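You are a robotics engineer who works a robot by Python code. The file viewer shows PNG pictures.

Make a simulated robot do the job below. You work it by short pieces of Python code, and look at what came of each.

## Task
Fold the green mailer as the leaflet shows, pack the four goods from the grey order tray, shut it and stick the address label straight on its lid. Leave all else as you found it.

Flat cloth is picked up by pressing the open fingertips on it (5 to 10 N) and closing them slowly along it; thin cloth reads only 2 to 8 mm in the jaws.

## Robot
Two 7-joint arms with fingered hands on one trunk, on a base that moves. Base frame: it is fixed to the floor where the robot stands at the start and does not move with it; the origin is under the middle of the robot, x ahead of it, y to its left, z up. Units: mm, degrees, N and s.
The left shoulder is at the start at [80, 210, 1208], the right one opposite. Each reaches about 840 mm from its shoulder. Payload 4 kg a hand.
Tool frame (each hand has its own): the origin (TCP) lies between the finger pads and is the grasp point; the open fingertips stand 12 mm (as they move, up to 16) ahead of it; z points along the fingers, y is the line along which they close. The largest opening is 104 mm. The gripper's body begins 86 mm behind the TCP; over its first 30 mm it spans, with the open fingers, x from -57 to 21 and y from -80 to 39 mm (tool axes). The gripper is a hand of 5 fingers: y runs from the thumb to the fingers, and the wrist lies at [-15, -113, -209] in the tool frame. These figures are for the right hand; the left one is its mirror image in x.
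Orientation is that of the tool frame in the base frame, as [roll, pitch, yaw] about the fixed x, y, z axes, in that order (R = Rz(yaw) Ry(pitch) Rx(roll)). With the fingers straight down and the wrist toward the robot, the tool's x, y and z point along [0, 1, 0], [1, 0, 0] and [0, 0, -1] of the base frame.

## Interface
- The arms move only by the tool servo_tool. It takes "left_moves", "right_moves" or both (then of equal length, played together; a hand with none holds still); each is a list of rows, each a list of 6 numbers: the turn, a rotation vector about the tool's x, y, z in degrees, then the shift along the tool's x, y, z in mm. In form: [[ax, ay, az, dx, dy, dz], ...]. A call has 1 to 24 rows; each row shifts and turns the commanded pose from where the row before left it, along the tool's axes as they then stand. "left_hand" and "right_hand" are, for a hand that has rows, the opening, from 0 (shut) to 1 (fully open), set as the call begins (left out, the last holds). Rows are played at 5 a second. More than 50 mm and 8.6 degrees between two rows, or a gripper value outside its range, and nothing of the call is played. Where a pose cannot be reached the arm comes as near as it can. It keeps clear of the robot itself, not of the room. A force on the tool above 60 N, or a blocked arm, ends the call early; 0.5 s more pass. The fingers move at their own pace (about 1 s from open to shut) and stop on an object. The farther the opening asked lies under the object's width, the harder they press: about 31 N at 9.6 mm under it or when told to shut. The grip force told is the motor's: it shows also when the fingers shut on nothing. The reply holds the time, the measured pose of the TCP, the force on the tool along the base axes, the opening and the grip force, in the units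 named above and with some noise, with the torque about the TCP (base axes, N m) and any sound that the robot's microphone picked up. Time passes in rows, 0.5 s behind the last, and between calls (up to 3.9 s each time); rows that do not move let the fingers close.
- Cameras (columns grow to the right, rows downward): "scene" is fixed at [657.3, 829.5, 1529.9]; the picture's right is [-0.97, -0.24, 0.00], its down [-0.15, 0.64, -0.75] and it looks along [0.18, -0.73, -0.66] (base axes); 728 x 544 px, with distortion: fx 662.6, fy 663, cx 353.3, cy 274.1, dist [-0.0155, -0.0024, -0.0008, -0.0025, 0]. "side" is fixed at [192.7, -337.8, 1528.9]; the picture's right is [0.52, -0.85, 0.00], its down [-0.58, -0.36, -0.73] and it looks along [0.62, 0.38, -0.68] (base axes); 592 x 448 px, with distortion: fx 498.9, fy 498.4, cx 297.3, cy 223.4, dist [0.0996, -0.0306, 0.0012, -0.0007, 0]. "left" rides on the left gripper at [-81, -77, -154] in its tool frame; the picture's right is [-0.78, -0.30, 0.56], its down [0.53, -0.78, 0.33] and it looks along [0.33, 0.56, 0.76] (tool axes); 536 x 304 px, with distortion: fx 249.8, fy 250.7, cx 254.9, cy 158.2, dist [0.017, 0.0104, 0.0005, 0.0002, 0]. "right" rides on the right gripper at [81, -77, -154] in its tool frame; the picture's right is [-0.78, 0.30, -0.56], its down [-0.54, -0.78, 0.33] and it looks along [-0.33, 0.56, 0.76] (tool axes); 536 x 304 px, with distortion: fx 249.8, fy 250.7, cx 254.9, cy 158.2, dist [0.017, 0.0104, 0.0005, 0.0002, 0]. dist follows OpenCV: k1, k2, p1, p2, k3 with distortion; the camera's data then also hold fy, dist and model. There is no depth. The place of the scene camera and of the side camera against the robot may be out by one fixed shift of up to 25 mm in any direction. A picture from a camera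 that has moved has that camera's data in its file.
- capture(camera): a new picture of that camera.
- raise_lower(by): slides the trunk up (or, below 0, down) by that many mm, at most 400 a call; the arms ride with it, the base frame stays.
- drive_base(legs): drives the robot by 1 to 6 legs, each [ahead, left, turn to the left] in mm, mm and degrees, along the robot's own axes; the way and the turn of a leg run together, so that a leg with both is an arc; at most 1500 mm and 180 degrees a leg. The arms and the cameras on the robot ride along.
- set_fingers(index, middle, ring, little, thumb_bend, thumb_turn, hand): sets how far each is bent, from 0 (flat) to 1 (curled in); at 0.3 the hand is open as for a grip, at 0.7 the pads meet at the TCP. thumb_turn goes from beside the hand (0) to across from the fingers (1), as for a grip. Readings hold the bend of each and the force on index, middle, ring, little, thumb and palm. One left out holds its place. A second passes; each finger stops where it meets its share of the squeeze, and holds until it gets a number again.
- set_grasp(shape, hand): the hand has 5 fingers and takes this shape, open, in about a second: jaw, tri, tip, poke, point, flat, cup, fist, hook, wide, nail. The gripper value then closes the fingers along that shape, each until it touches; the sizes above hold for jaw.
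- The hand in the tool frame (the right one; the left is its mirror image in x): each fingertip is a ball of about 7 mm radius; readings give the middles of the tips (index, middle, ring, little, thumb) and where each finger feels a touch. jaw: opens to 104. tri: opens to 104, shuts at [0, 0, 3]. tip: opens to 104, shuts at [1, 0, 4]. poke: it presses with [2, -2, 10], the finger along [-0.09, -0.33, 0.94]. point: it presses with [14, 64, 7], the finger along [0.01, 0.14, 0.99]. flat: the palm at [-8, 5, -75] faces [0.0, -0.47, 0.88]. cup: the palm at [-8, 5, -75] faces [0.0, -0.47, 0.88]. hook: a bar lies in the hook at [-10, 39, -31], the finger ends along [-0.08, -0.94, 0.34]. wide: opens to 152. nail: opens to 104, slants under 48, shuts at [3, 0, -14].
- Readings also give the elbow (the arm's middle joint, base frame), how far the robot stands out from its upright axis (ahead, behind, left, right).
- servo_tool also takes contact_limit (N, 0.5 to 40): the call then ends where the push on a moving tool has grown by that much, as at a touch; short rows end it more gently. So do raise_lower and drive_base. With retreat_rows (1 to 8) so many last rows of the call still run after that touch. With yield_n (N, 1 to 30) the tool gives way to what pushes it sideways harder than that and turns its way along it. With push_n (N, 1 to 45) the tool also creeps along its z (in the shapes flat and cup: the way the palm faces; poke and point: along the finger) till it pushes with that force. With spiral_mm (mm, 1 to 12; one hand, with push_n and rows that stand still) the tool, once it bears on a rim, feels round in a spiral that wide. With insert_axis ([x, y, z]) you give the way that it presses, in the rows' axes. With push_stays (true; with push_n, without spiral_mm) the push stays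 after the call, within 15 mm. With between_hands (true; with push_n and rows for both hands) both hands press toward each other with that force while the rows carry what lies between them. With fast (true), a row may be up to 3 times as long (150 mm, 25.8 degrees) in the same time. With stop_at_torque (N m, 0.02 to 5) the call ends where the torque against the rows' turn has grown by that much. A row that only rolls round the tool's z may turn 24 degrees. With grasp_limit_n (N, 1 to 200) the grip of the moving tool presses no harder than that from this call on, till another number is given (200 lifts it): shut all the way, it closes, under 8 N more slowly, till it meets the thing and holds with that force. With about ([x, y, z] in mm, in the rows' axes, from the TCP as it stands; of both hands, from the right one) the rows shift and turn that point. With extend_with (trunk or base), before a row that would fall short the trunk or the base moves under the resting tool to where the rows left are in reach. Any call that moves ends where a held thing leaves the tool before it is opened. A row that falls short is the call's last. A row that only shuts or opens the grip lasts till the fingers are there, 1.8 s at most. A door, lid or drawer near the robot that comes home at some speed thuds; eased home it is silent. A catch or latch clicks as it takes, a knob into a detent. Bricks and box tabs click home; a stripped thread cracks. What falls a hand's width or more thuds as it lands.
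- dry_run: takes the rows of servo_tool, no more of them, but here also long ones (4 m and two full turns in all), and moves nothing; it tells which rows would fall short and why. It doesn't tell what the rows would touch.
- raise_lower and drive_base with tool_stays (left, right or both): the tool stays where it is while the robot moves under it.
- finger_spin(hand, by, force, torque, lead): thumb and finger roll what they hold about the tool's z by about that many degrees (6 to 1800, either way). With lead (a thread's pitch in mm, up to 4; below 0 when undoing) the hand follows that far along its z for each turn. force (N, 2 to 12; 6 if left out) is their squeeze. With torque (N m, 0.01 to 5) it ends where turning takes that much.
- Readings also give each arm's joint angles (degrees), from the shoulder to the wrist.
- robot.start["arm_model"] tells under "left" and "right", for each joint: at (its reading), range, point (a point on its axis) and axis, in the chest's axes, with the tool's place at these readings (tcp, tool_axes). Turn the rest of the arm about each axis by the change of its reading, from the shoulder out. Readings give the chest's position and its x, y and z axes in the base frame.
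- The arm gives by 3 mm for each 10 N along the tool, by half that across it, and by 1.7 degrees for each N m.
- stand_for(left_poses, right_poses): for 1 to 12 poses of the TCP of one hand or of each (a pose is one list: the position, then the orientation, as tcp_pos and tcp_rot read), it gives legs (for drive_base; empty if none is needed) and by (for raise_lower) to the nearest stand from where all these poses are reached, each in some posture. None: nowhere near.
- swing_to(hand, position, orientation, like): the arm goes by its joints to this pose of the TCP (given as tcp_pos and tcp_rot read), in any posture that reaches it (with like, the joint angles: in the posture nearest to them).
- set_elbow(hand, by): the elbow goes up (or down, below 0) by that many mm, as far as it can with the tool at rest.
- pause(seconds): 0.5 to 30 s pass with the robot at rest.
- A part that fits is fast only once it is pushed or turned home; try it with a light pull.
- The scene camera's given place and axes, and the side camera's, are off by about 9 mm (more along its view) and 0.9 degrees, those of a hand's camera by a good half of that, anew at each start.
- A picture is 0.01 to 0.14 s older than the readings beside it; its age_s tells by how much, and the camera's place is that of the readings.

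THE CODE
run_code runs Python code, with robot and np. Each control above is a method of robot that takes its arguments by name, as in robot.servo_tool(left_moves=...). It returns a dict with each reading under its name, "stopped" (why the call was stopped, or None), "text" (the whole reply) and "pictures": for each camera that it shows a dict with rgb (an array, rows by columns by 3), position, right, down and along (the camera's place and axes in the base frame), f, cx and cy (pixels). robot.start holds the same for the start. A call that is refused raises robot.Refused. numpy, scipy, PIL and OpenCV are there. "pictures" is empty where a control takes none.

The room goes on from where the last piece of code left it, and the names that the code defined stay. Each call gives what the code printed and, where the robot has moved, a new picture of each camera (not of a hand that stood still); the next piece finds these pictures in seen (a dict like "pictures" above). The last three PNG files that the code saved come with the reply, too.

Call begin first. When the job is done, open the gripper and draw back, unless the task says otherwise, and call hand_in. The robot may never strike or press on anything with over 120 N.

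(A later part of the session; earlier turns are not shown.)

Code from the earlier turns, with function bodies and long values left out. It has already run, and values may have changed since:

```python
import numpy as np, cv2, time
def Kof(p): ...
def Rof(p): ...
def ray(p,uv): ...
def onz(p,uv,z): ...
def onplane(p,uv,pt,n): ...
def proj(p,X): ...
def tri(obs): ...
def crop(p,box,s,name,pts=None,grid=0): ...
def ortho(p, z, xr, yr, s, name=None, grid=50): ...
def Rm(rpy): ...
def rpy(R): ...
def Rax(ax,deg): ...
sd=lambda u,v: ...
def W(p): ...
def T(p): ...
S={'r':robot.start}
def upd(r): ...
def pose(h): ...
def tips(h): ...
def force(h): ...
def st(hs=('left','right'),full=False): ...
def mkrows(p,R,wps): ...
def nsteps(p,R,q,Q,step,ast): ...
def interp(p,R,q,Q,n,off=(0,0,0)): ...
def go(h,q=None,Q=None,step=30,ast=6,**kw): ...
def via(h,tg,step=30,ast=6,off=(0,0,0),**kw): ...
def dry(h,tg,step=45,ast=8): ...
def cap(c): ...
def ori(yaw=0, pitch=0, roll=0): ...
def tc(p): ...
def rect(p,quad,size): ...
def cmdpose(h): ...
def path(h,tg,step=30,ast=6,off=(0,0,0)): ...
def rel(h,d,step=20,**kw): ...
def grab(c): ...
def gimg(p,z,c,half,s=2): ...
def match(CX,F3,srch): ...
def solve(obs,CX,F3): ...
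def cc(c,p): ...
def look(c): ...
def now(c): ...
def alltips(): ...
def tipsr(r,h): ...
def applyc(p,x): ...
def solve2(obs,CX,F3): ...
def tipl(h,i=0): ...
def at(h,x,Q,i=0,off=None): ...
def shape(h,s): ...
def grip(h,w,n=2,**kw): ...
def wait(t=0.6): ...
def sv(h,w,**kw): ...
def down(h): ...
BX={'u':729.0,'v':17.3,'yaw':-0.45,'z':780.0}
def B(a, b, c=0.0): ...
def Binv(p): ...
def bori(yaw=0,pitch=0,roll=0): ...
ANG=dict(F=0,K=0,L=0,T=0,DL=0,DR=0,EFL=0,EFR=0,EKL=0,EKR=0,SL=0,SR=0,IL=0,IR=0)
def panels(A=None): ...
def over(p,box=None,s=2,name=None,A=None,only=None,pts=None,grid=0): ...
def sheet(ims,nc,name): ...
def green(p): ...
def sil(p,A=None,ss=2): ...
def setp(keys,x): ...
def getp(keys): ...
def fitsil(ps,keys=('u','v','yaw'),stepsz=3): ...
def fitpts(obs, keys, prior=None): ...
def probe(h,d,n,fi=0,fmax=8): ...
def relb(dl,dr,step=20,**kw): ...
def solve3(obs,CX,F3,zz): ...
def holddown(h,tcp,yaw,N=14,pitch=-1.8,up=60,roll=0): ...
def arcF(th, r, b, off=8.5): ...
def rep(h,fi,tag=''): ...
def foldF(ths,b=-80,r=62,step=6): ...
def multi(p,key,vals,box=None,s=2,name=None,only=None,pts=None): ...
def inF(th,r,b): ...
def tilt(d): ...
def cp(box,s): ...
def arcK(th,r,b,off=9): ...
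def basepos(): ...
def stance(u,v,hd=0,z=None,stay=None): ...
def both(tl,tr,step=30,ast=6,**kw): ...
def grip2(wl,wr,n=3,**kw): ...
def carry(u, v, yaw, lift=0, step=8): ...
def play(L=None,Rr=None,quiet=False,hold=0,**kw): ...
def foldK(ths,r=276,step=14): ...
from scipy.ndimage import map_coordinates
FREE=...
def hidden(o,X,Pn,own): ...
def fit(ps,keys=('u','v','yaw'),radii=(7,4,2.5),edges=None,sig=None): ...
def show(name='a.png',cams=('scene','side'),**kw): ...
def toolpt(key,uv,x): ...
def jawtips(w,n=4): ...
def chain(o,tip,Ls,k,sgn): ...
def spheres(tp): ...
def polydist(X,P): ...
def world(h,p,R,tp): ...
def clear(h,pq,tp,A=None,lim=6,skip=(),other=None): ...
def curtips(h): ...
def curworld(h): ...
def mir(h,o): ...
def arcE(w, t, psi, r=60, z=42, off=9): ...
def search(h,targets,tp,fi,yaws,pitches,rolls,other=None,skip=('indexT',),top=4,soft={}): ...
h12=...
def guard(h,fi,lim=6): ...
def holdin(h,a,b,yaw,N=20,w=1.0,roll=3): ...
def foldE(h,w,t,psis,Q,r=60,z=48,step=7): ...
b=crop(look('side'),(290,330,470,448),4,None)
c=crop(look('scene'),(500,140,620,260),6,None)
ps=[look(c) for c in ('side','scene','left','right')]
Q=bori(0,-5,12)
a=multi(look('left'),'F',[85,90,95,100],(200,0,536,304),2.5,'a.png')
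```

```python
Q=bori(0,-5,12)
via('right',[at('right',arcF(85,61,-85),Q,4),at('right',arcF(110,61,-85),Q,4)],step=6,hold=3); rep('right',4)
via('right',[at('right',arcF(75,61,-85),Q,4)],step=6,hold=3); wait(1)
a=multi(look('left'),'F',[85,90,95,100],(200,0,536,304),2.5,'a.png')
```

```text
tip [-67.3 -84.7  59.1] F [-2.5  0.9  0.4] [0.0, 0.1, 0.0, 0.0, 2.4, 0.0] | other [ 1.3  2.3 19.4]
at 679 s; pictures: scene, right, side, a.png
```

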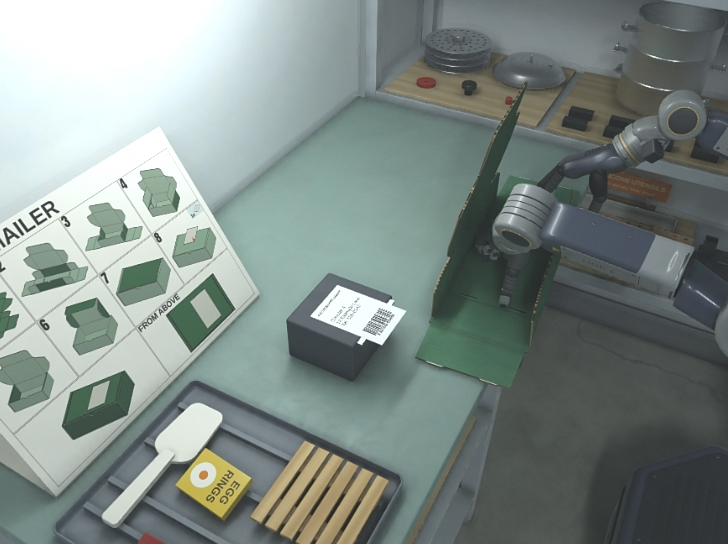

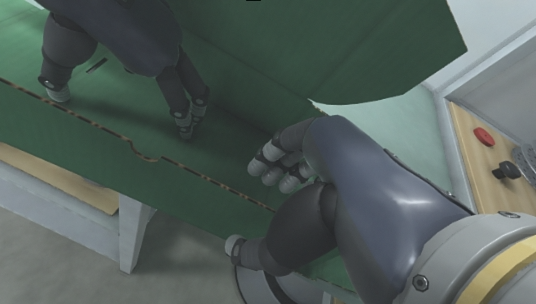

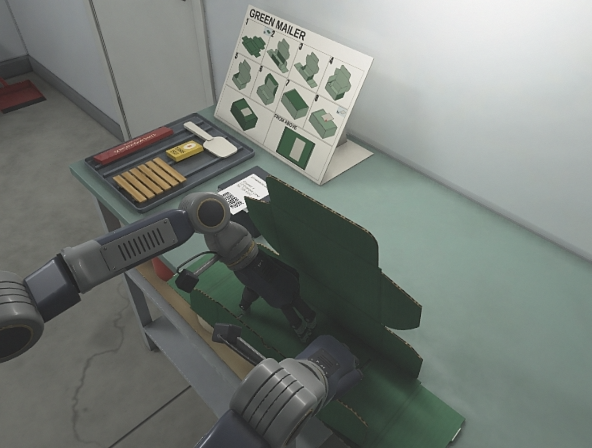

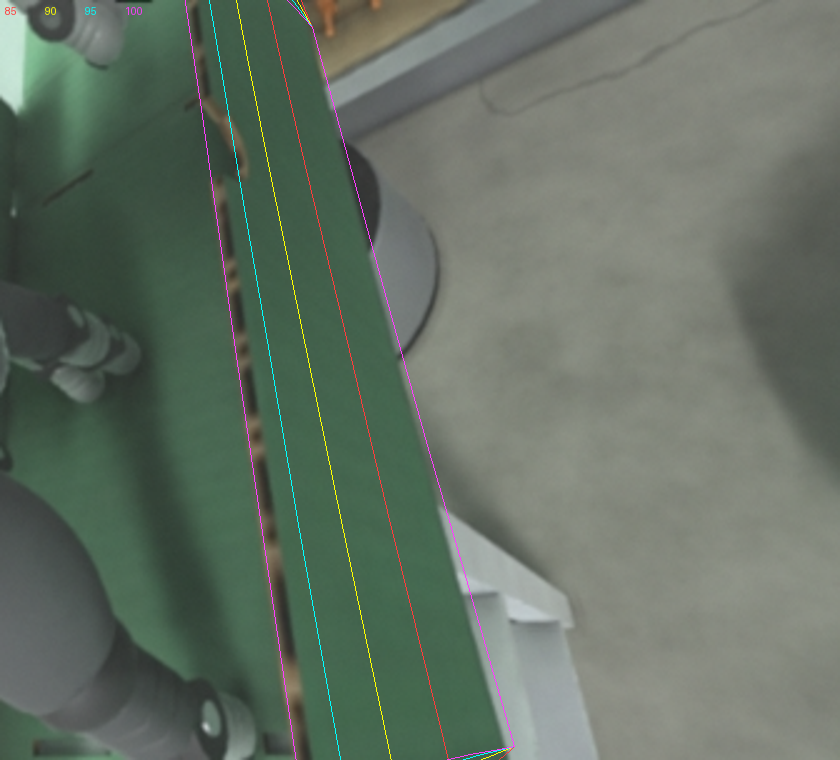

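```python
Q=bori(0,-5,12)
via('right',[at('right',inF(100,62,-85),Q,1),at('right',inF(84,62,-85),Q,1),at('right',B(-50,-85,60),Q,1)],step=6,hold=1)
ANG['F']=89
via('right',[(B(-77,-92,58),bori(0,0,20))],step=10)
Ql=bori(-70,-1.5,3)
via('left',[(B(0,55,40),Ql),(B(-15,55,90),Ql),(B(-40,70,160),Ql),(B(-77,92,140),bori(0,0,-20))],step=20)
shape('left','jaw'); grip2(0.45,0.45)
via('left',[(B(-77,92,58),bori(0,0,-20))],step=15)
grip2(0,0,6,grasp_limit_n=8); relb((0,0,1),(0,0,1))
carry(640,52,0,step=5); st()
grip2(0.45,0.45,4); relb((0,0,70),(0,0,70)); relb((-20,60,30),(-40,-110,30))
ps=[look(c) for c in ('side','scene','left','right')]
BX['u']-=3; fit(ps,('u','v','yaw','F','K','L'),radii=(9,6,4,2.5)); show('a.png',cams=('left','right'))
```

```text
L p [562.3 143.2 837.6] rot [-19.8   0.4  -0.2] F [ 0.9 -0.3 -0.6] w 0.0 ff [3.4, 1.2, 2.4, 0.8, 7.6, 0.0]
R p [562.6 -38.4 838.8] rot [20.3 -0.1  0.1] F [0.7 0.1 0.2] w 0.3 ff [3.9, 0.1, 2.4, 0.4, 7.1, 0.1]
fit {'u': 633.7, 'v': 51.5, 'yaw': -0.3, 'F': 92.2, 'K': 89.7, 'L': 8.2} n [133, 139, 113, 110] med 0.51
at 706 s; pictures: scene, right, left, side, a.png
```

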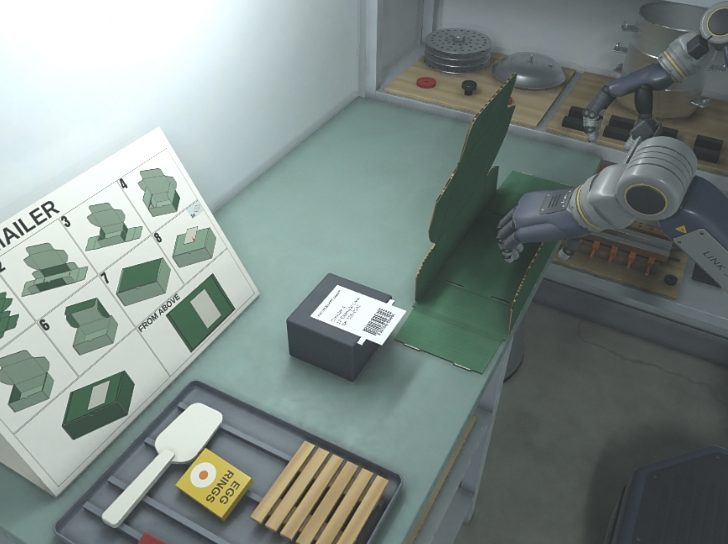

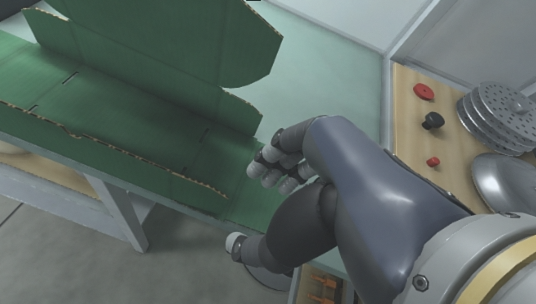

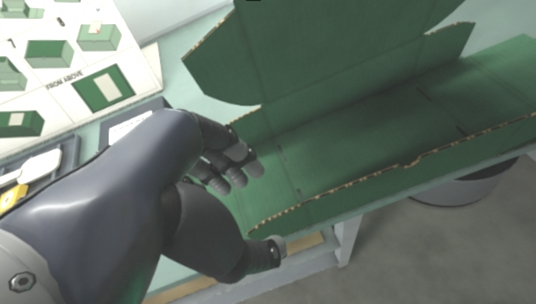

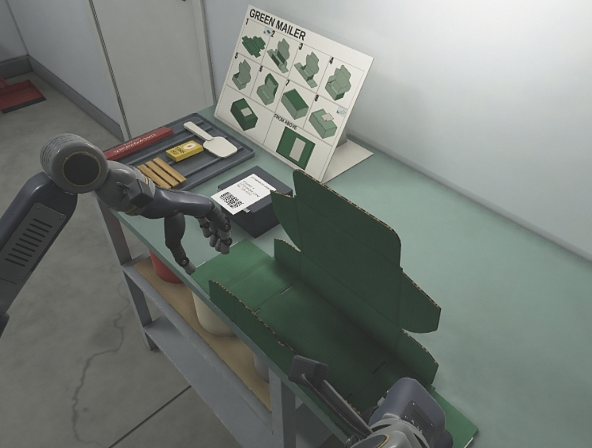

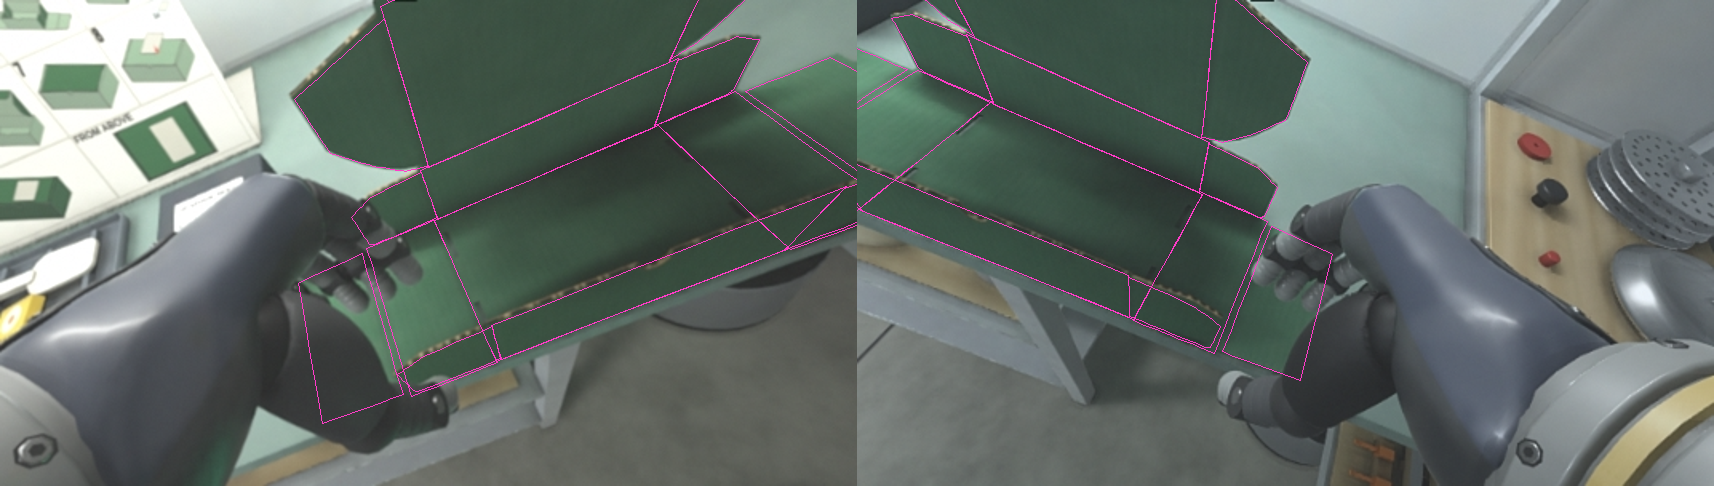

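```python
def pinchwall(h,b,roll,N=9,lean=-6):
    Q=bori(0,0,roll); shape(h,'jaw'); grip(h,0.45,2)
    a0=-77+55*np.tan(np.radians(ANG['F']-90))+1
    via(h,[(B(a0,b,125),Q),(B(a0,b,56),Q)],step=18)
    grip(h,0,6,grasp_limit_n=28)
    kw=dict(push_n=N,push_stays=True,insert_axis=None)
    rel(h,(0,0,-1),push_n=N,push_stays=True,hold=4)
    p,R=cmdpose(h); d=-77+lean+3-a0
    go(h,p+Rax('z',BX['yaw'])@[d,0,0],R,step=2,push_n=N,push_stays=True,hold=3); st(h)
pinchwall('left',45,0)
shape('right','point'); Q=bori(52,-3,0)
ps=[look(c) for c in ('side','scene','left','right')]; ANG['F']=88; fit(ps,('u','v','yaw','F'))
for p_ in (0,60,90,125): print(p_,clear('right',at('right',arcE(-1,-1,p_,60,44),Q),curtips('right'),{'EFR':p_},other=curworld('left')))
via('right',[at('right',arcE(-1,-1,-15,60,130),Q),at('right',arcE(-1,-1,-15,60,44),Q)],step=20,hold=1)
def guard(h,fi,lim=4):
    ff=list(S['r'][h+'_finger forces'])
    if max(ff)>lim: raise RuntimeError('force '+str(ff))
foldE('right',-1,-1,[0,15,30,45,60],Q,z=44)
ANG['EFR']=60; show('a.png',cams=('left','right'),pts=tips('right'))
```

```text
L p [556.5  96.  835.9] rot [-0.4 -0.8 -0.2] F [1.9 0.4 8.5] w 0.0 ff [19.0, 8.9, 1.2, 0.1, 27.4, 0.1]
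fit {'u': 634.0, 'v': 57.6, 'yaw': 1.0, 'F': 90.6} n [12, 21, 10, 19] med 0.59
0 {'index-EFR': 1, 'indexT-EFR': 1}
60 {'index-EFR': 2, 'indexT-EFR': 1}
90 {'index-EFR': 2, 'indexT-EFR': 0}
125 {'index-EFR': 1, 'indexT-EFR': 0, 'thumbT-EFR': 6}
0 tip [ -85.4 -173.9   45.7] F [-0.3 -0.3  0.4] [0.1, 0.0, 0.0, 0.0, 0.0, 0.1] | other [1.3 0.  8.1]
15 tip [ -71.2 -175.    42. ] F [ 0.2 -0.1  0. ] [0.1, 0.0, 0.0, 0.1, 0.0, 0.0] | other [ 0.6 -0.8  9.1]
30 tip [ -53.6 -170.4   44.5] F [-0.3  1.1 -0.1] [0.0, 0.1, 0.0, 0.0, 0.0, 0.0] | other [-0.3 -0.6  9. ]
45 tip [ -43.  -164.7   43.6] F [-0.3 -0.7  0.1] [0.5, 0.1, 0.0, 0.0, 0.1, 0.1] | other [-0.1 -0.9  8.6]
60 tip [ -28.4 -152.9   43.3] F [-0.3 -1.2  0.5] [1.5, 0.0, 0.0, 0.0, 0.0, 0.0] | other [ 2.  -1.4  8.7]
at 729 s; pictures: scene, right, left, side, a.png
```

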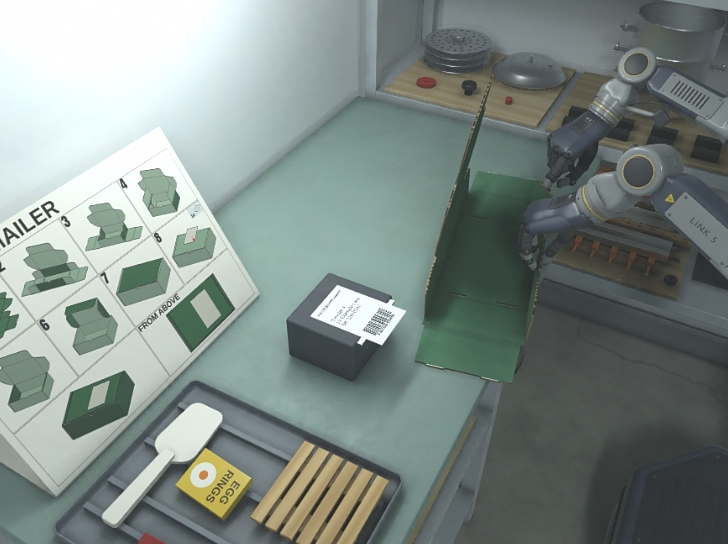

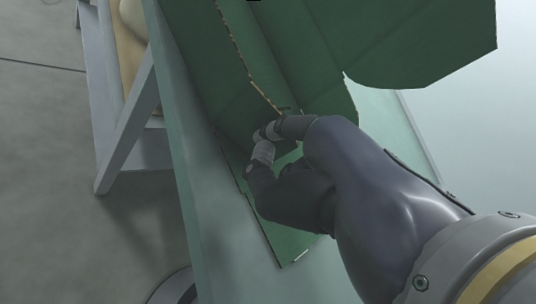

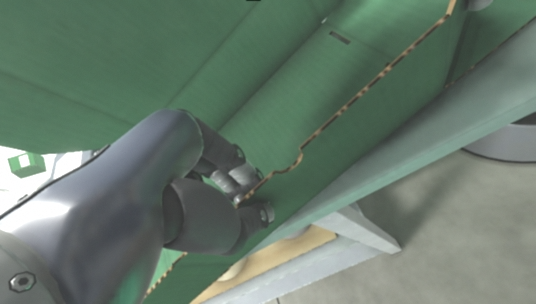

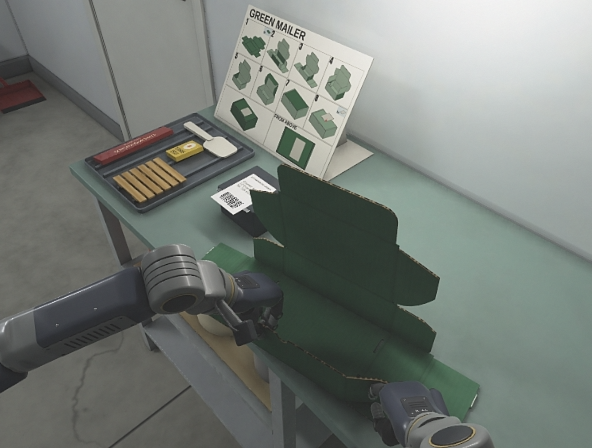

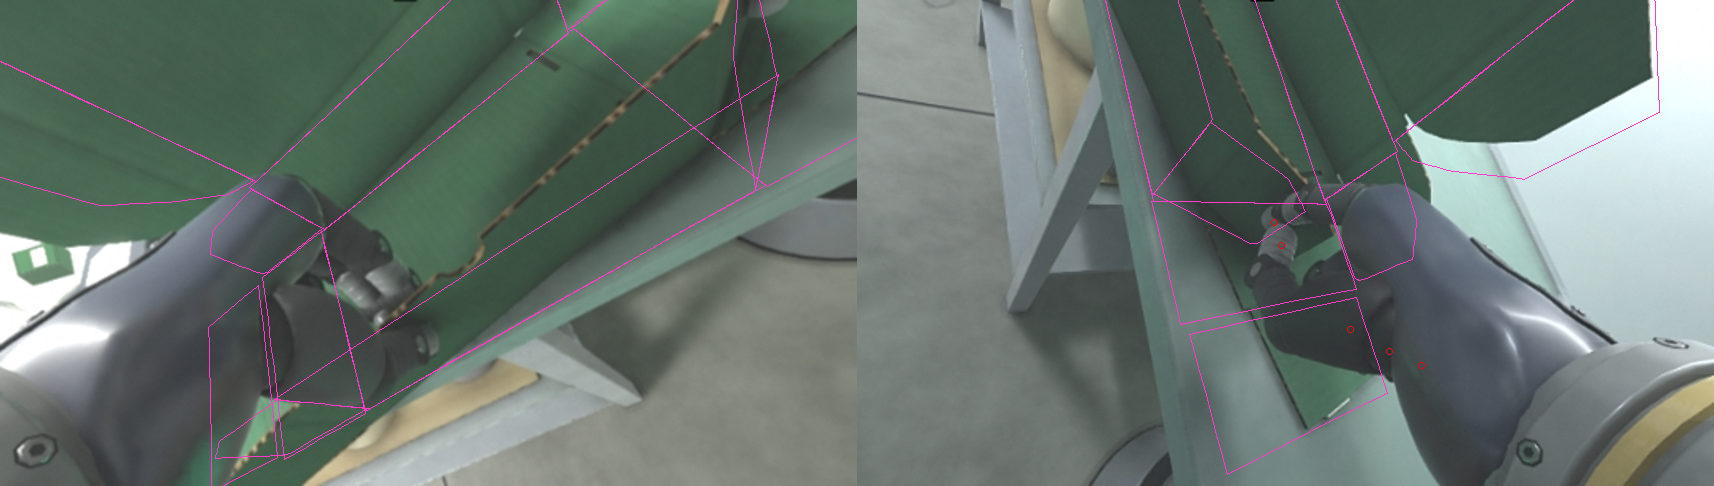

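```python
BX.update(u=640,v=64,yaw=9.5); ANG.update(EFR=30,F=90)
ps=[look(c) for c in ('side','scene','left','right')]; fit(ps,('u','v','yaw','F','EFR','K','L'),radii=(10,7,4,2.5))
print(Binv(tips('right')[0]))
show('a.png',cams=('left','right'),pts=tips('right')); show('b.png')
```

```text
fit {'u': 643.7, 'v': 68.1, 'yaw': 11.2, 'F': 87.8, 'EFR': 19.7, 'K': 90.8, 'L': 3.6} n [72, 96, 52, 56] med 0.52
[ -66.7 -153.8   43.3]
at 729 s; pictures: a.png, b.png
```

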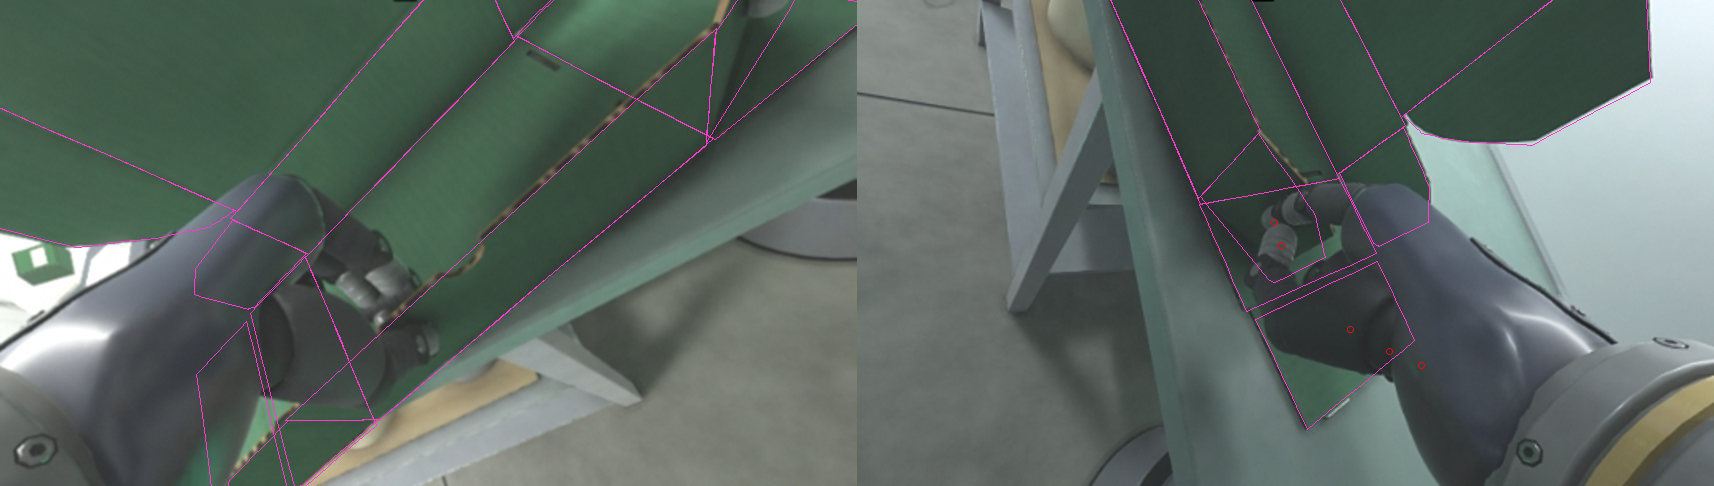

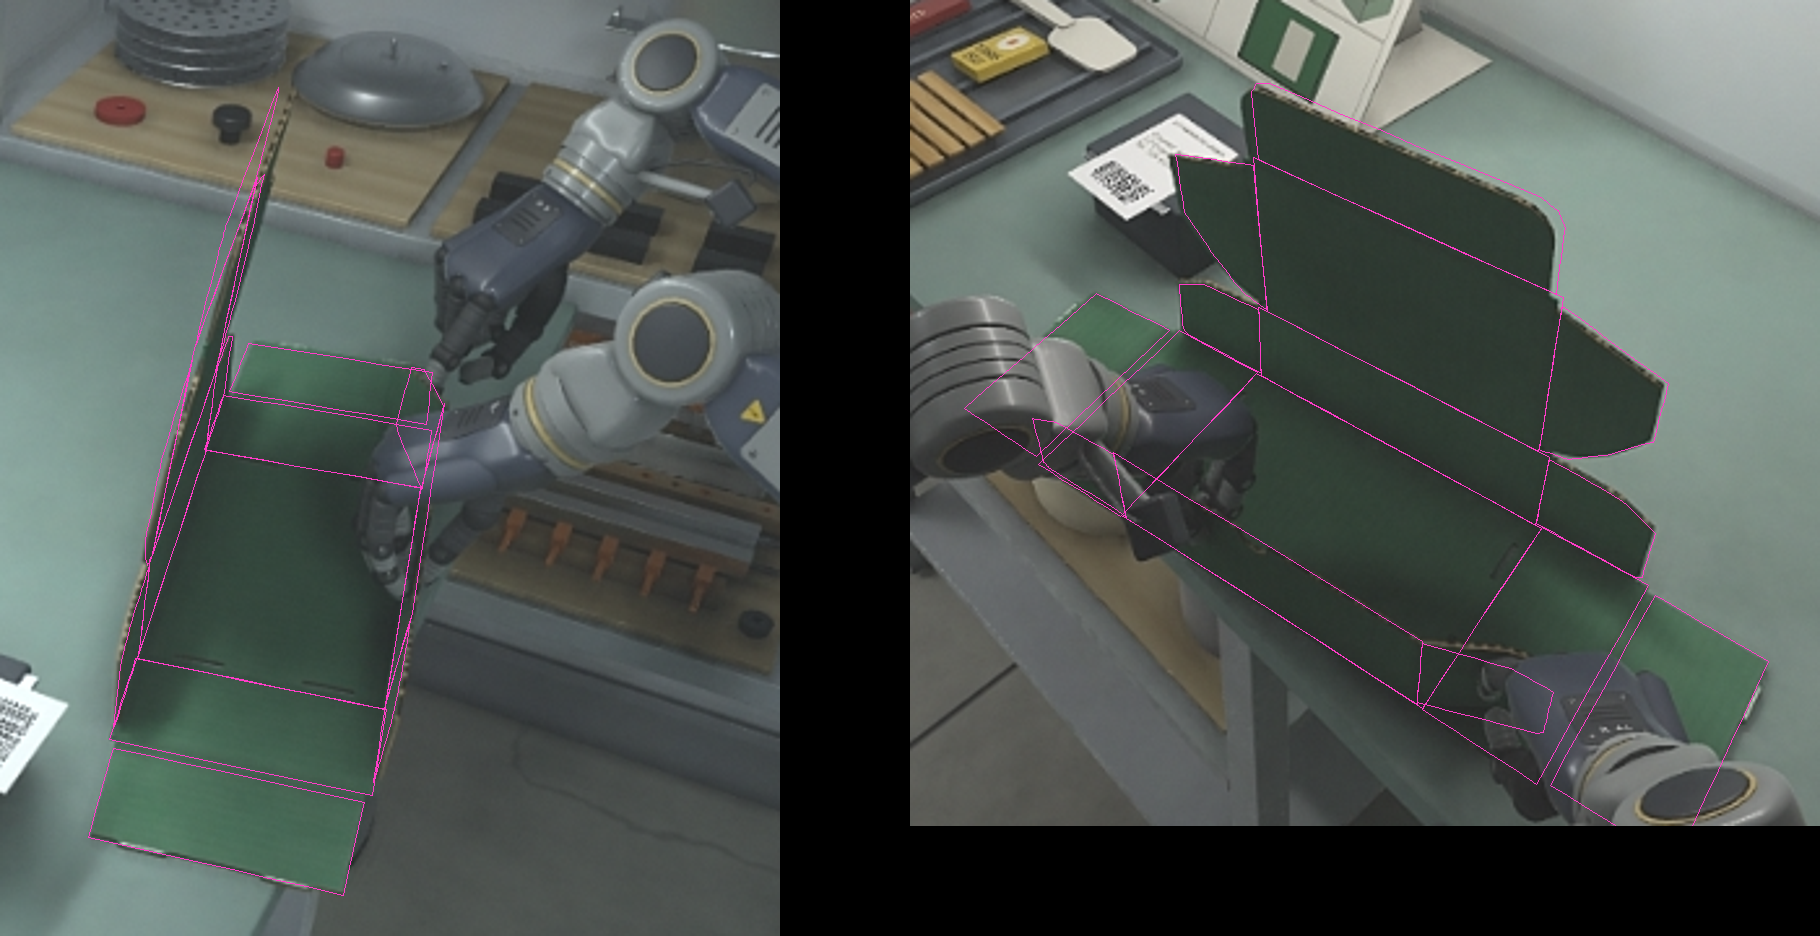

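```python
ANG.update(L=7); Q=bori(48,-3,0)
for p_ in (30,60,90,122): print(p_,clear('right',at('right',arcE(-1,-1,p_,60,44),Q),curtips('right'),{'EFR':p_},other=curworld('left')))
foldE('right',-1,-1,[28,45,60,75,90,105,115,122],Q,z=44)
ANG['EFR']=122; show('a.png',cams=('left','right'),pts=tips('right'))
foldE('right',-1,-1,[105,90,75,60],Q,z=44)
ANG['EFR']=85; ps=[look(c) for c in ('side','scene','left','right')]; fit(ps,('u','v','yaw','F','EFR')); show('b.png',cams=('left','right'),pts=tips('right'))
```

```text
30 {'index-EFR': -1, 'indexT-EFR': -1}
60 {'index-EFR': 0, 'indexT-EFR': 0}
90 {'index-EFR': 1, 'indexT-EFR': 0}
122 {'index-EFR': 2, 'indexT-EFR': 1}
28 tip [ -56.7 -168.1   45.6] F [-0.9 -1.7 -0.2] [0.8, 0.0, 0.0, 0.0, 0.0, 0.0] | other [2.  0.1 8.4]
45 tip [ -40.  -164.2   42.8] F [-0.  -0.6  0.5] [0.8, 0.1, 0.0, 0.1, 0.0, 0.1] | other [1.6 0.2 9.1]
60 tip [ -29.4 -150.3   43.2] F [-0.3 -1.6 -0.6] [0.9, 0.0, 0.0, 0.1, 0.0, 0.0] | other [1.3 0.3 8.5]
75 tip [ -23.  -139.8   44.8] F [-0.7 -0.3  0.4] [0.7, 0.1, 0.0, 0.0, 0.0, 0.0] | other [ 1.5 -0.7  7.9]
90 tip [ -15.8 -121.6   42.8] F [-0.5 -0.5 -0.3] [0.7, 0.0, 0.0, 0.1, 0.0, 0.0] | other [ 0.6 -0.7  8.5]
105 tip [ -16.1 -107.8   44.3] F [ 0.7 -0.3  0.1] [0.7, 0.0, 0.0, 0.0, 0.1, 0.1] | other [ 0.1 -0.9  8.5]
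115 tip [-19.6 -95.3  44.8] F [ 0.1 -0.4 -1. ] [0.7, 0.0, 0.0, 0.0, 0.0, 0.0] | other [-0.6 -0.8  8.5]
122 tip [-21.6 -90.4  44.5] F [-0.3 -0.9 -0.2] [0.6, 0.0, 0.0, 0.1, 0.1, 0.1] | other [ 0.3 -0.1  9.5]
105 tip [ -17.3 -107.4   43.8] F [0.2 0.6 0.7] [0.4, 0.1, 0.0, 0.0, 0.0, 0.0] | other [ 0.6 -0.6  9.2]
90 tip [ -16.7 -122.3   43.3] F [ 0.1  0.  -0.4] [0.1, 0.0, 0.1, 0.0, 0.0, 0.0] | other [-0.  -0.3  8.7]
75 tip [ -21.2 -138.1   45. ] F [-0.9  0.2  0.9] [0.0, 0.1, 0.0, 0.1, 0.0, 0.0] | other [ 0.8 -0.8  9.2]
60 tip [ -30.9 -153.    45.8] F [ 0.2  1.1 -0.6] [0.1, 0.1, 0.0, 0.0, 0.0, 0.0] | other [0.5 0.2 9.6]
fit {'u': 644.3, 'v': 68.8, 'yaw': 11.4, 'F': 87.1, 'EFR': 83.8} n [46, 87, 57, 67] med 0.53
at 742 s; pictures: scene, right, side, a.png, b.png
```

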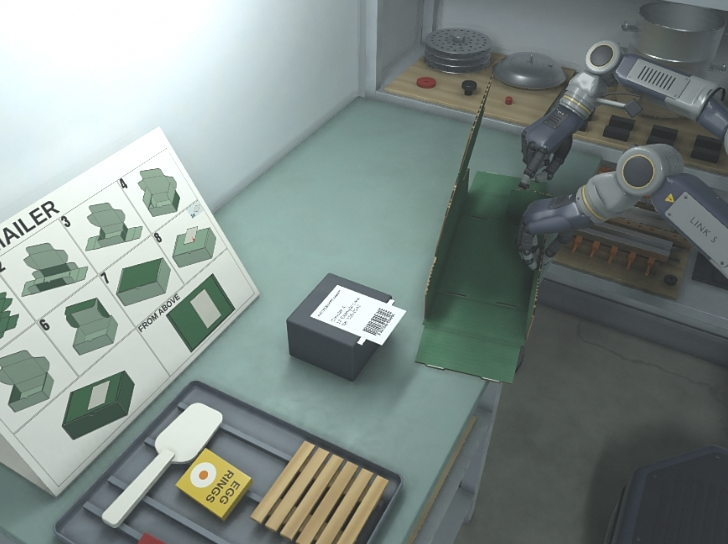

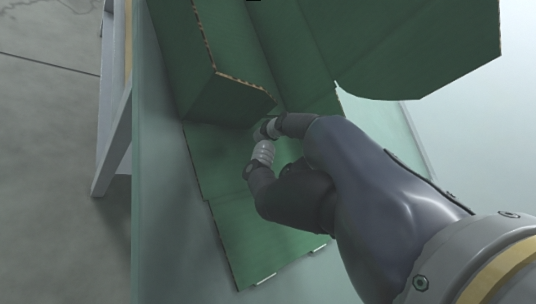

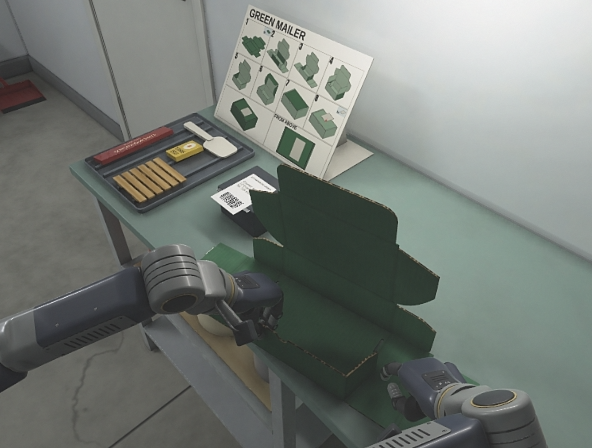

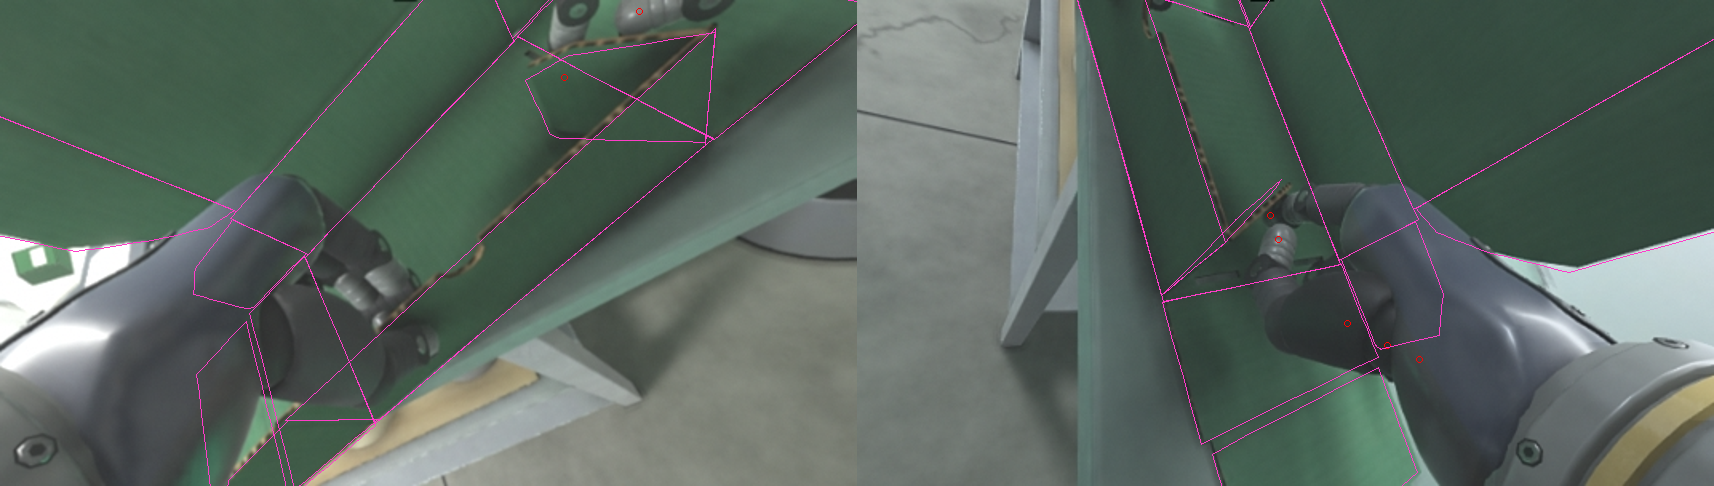

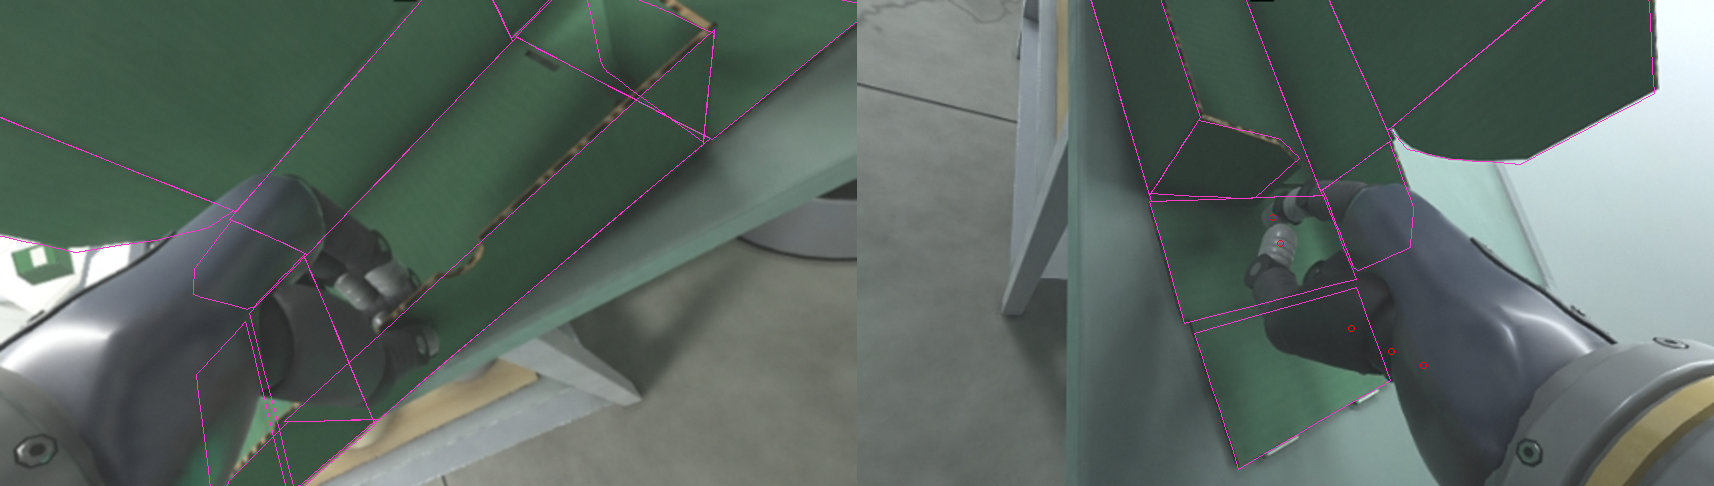

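```python
rel('right',(-10,-30,70))
p,R=pose('left'); M=Rax('z',-13)
go('left',p+[0,0,0.5],R,step=3,hold=1)
go('left',p+[2,8,0.5],M@R,ast=2,hold=2); st('left')
c=p+M@(np.array([BX['u'],BX['v'],p[2]])-p)+[2,8,0]; BX.update(u=c[0],v=c[1],yaw=BX['yaw']-13)
grip('left',0.5,4); rel('left',(0,0,80))
ps=[look(c) for c in ('side','scene','left','right')]; fit(ps,('u','v','yaw','F','EFR','K','L'),radii=(10,7,4,2.5)); show('a.png',cams=('left','right'))
shape('left','tri'); grip('left',0.6,3)
for a_,z_ in ((-25,130),(-15,70),(0,35),(6,12)): print(clear('left',(B(a_,40,z_),bori(0,-1.5)),curtips('left'),lim=10))
```

```text
L p [559.5 102.7 836.5] rot [ -0.5  -0.4 -12.9] F [-1.   0.3  1.9] w 0.0 ff [19.0, 6.0, 0.9, 0.0, 25.6, 0.0]
fit {'u': 637.7, 'v': 71.6, 'yaw': -2.0, 'F': 87.1, 'EFR': 71.8, 'K': 94.8, 'L': -5.7} n [31, 34, 39, 36] med 0.78
{}
{}
{'middle-K': 7, 'middle-L': 7}
{'index-base': 7, 'indexT-base': 1, 'middle-base': 5, 'middleT-base': 0, 'thumb-base': 6, 'thumbT-base': -1, 'middle-K': 3, 'index-table': 10, 'indexT-table': 4, 'middle-table': 9, 'middleT-table': 4, 'thumb-table': 10, 'thumbT-table': 2}
at 752 s; pictures: scene, right, left, side, a.png
```

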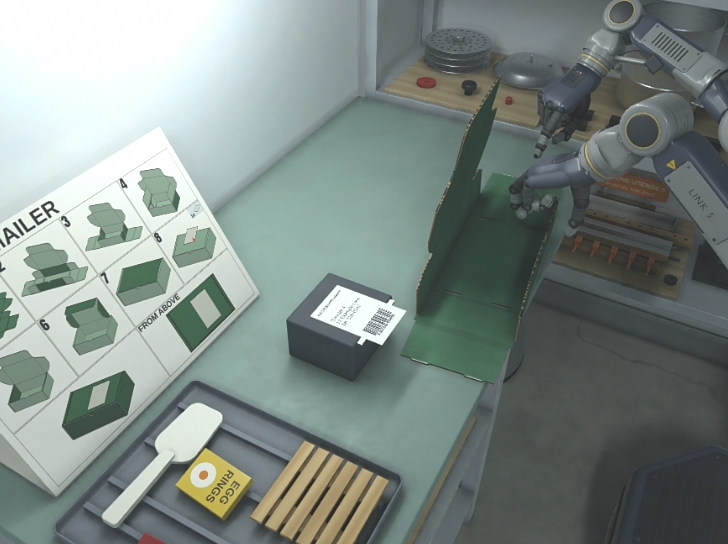

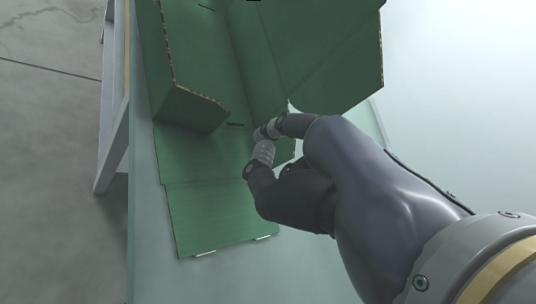

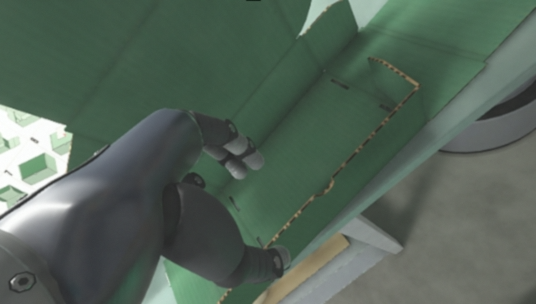

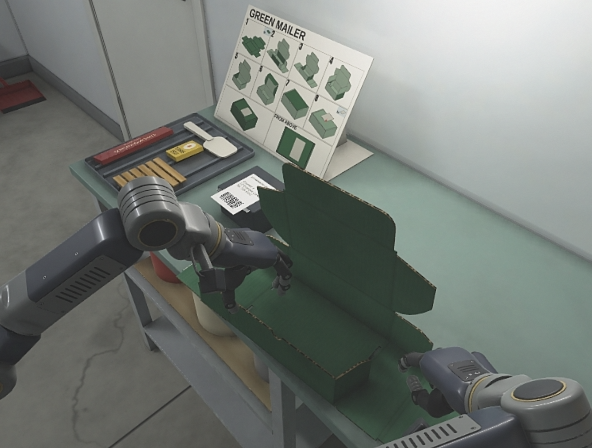

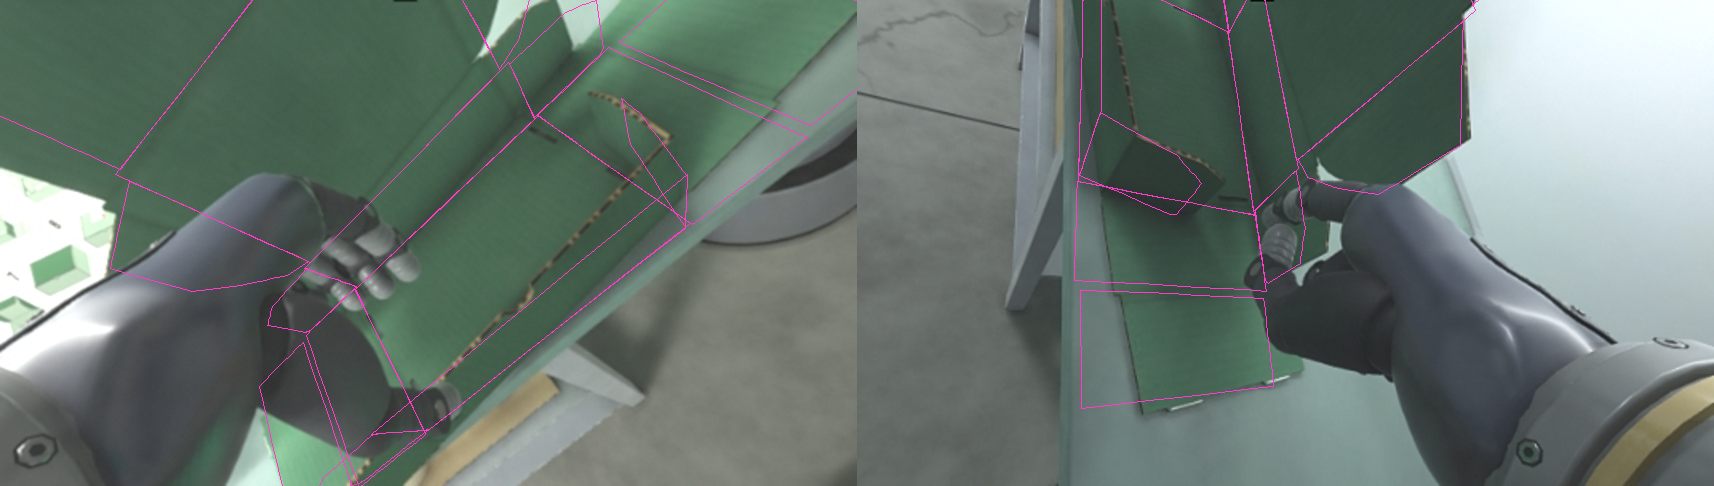

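```python
h13=r'''
def coarse(ps,du=24,dv=24,dy=12,edges=None):
    Pn=panels(); X=[];own=[]
    for k,es in (edges or FREE).items():
        for e in es:
            a,b=Pn[k][e],Pn[k][(e+1)%len(Pn[k])]; n=max(1,int(np.linalg.norm(b-a)/8))
            for j in range(n): X.append(a+(b-a)*(j+.5)/n); own.append(k)
    X=np.array(X);own=np.array(own); D=[]
    for p in ps:
        g=green(p); lg=np.log(cv2.GaussianBlur(p['rgb'].astype(np.float32),(0,0),0.8).sum(2)+15)
        mag=lambda a:np.hypot(cv2.Sobel(a,cv2.CV_32F,1,0),cv2.Sobel(a,cv2.CV_32F,0,1))
        e=np.clip(mag(g)*2+mag(lg)*0.5,0,0.6)*(cv2.dilate(g,np.ones((5,5)))>0.2)
        cz=(X-p['position'])@Rof(p).T; ok=(cz[:,2]>40)&(np.hypot(cz[:,0],cz[:,1])<1.5*cz[:,2])&~hidden(np.array(p['position']),X,Pn,own)
        D.append((p,cv2.GaussianBlur(e,(0,0),2.0),ok))
    c=np.array([BX['u'],BX['v'],0]); best=(-1,)
    G=np.array([(a,b,0) for a in np.arange(-du,du+1,4) for b in np.arange(-dv,dv+1,4)],float)
    for y in np.arange(-dy,dy+.1,1.0):
        Y=(X-c)@Rax('z',y).T+c; sc=np.zeros(len(G))
        for p,e,ok in D:
            if ok.sum()==0: continue
            uv=proj(p,(Y[ok][None]+G[:,None]).reshape(-1,3)); sc+=map_coordinates(e,[uv[:,1],uv[:,0]],order=0).reshape(len(G),-1).sum(1)
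        if sc.max()>best[0]: best=(sc.max(),G[sc.argmax()],y)
    BX.update(u=BX['u']+best[1][0],v=BX['v']+best[1][1],yaw=BX['yaw']+best[2]); print('coarse',BX)
def track(keys=(),cams=('side','scene','left','right'),co=True,name=None,**kw):
    ps=[look(c) for c in cams]
    if co: coarse(ps)
    fit(ps,('u','v','yaw')+tuple(keys),**kw)
    return ps
'''
open('h13.py','w').write(h13); exec(h13)
ANG.update(F=88,EFR=84,K=90,L=7); BX['yaw']=2
ps=track(('F','EFR','K','L')); show('a.png',cams=('left','right'))
for a_,z_ in ((-25,130),(-15,70),(0,35),(6,12)): print(clear('left',(B(a_,40,z_),bori(0,-1.5)),curtips('left'),lim=10))
```

```text
coarse {'u': np.float64(641.7452725541441), 'v': np.float64(71.57286136757989), 'yaw': np.float64(5.0), 'z': 780.0}
fit {'u': 638.3, 'v': 70.5, 'yaw': 5.3, 'F': 89.8, 'EFR': 78.6, 'K': 89.3, 'L': 7.3} n [70, 103, 97, 97] med 0.51
{}
{}
{}
{'index-base': 7, 'indexT-base': 1, 'middle-base': 5, 'middleT-base': 0, 'thumb-base': 6, 'thumbT-base': -1, 'middle-K': 8, 'index-table': 10, 'indexT-table': 4, 'middle-table': 9, 'middleT-table': 4, 'thumb-table': 10, 'thumbT-table': 2}
at 752 s; pictures: a.png
```

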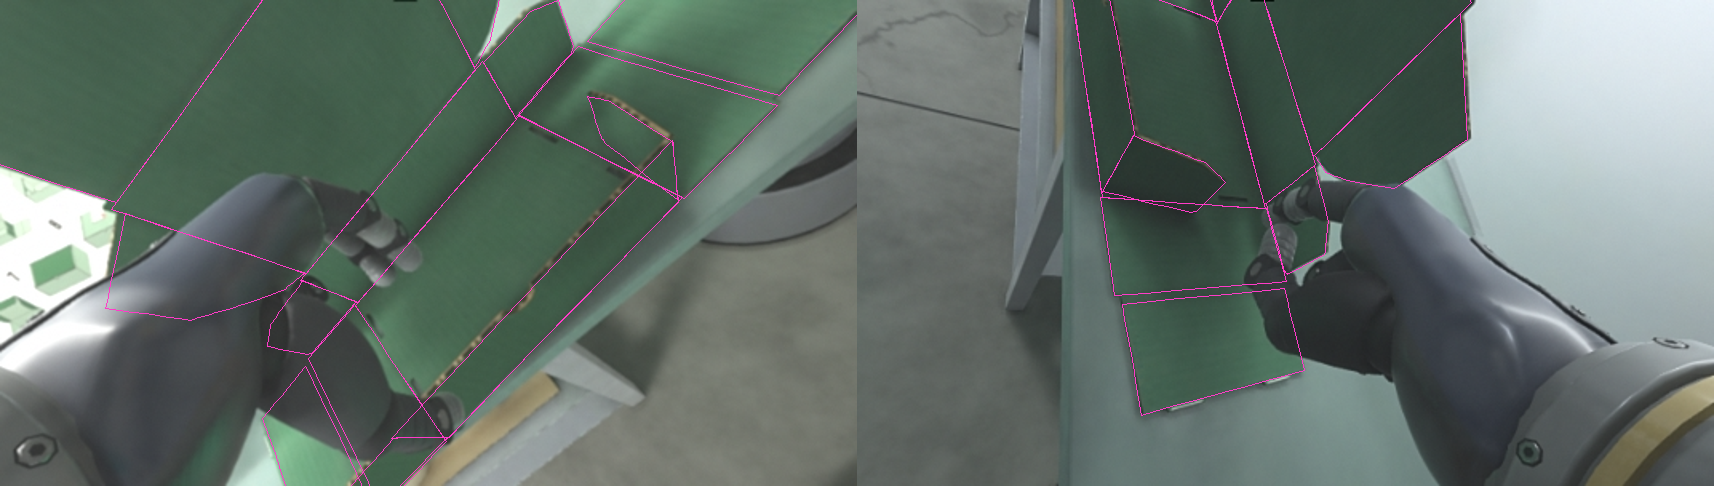

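```python
Q=bori(0,-1.5)
via('left',[(B(-25,40,130),Q),(B(-15,40,70),Q),(B(5,40,30),Q),(B(15,40,18),Q)],step=15,hold=1); st('left')
holddown('left',(15,40),0,N=16,pitch=-1.5,up=0)
oth=curworld('left'); tp=curtips('right')
search('right',[(arcE(1,-1,p,r=65,z=40),{'EKR':p}) for p in (0,125,110,60,90,30)],tp,0,(15,25,40),(-5,5,12),(15,25,35),oth,soft={'index-EKR':10})
print(clear('left',pose('left'),curtips('left'),lim=5))
```

```text
L p [648.6 110.9 797. ] rot [ 0.1 -1.6  5.1] F [-0.1  0.3  0.5] w 62.3 ff [0.1, 0.3, 0.0, 0.0, 0.0, 0.0]
stopped: stopped in row 3 (left hand): the held thing left the tool; the commanded pose is now the measured one
hold [0.0, 0.0, 0.0, 0.0, 3.0, 0.1] [-0.3  0.2  2.6]
(6, 40, 12, 15, 'thumb-EFR')
(6, 40, 12, 25, 'thumb-EFR')
(6, 40, 12, 35, 'wrist-shelf')
(3, 25, 12, 15, 'thumb-EFR')
{'indexT-base': 3, 'middleT-base': 3, 'thumbT-base': 3, 'index-K': 3, 'middle-K': -6, 'middle-L': 3}
at 760 s; pictures: scene, left, side
```

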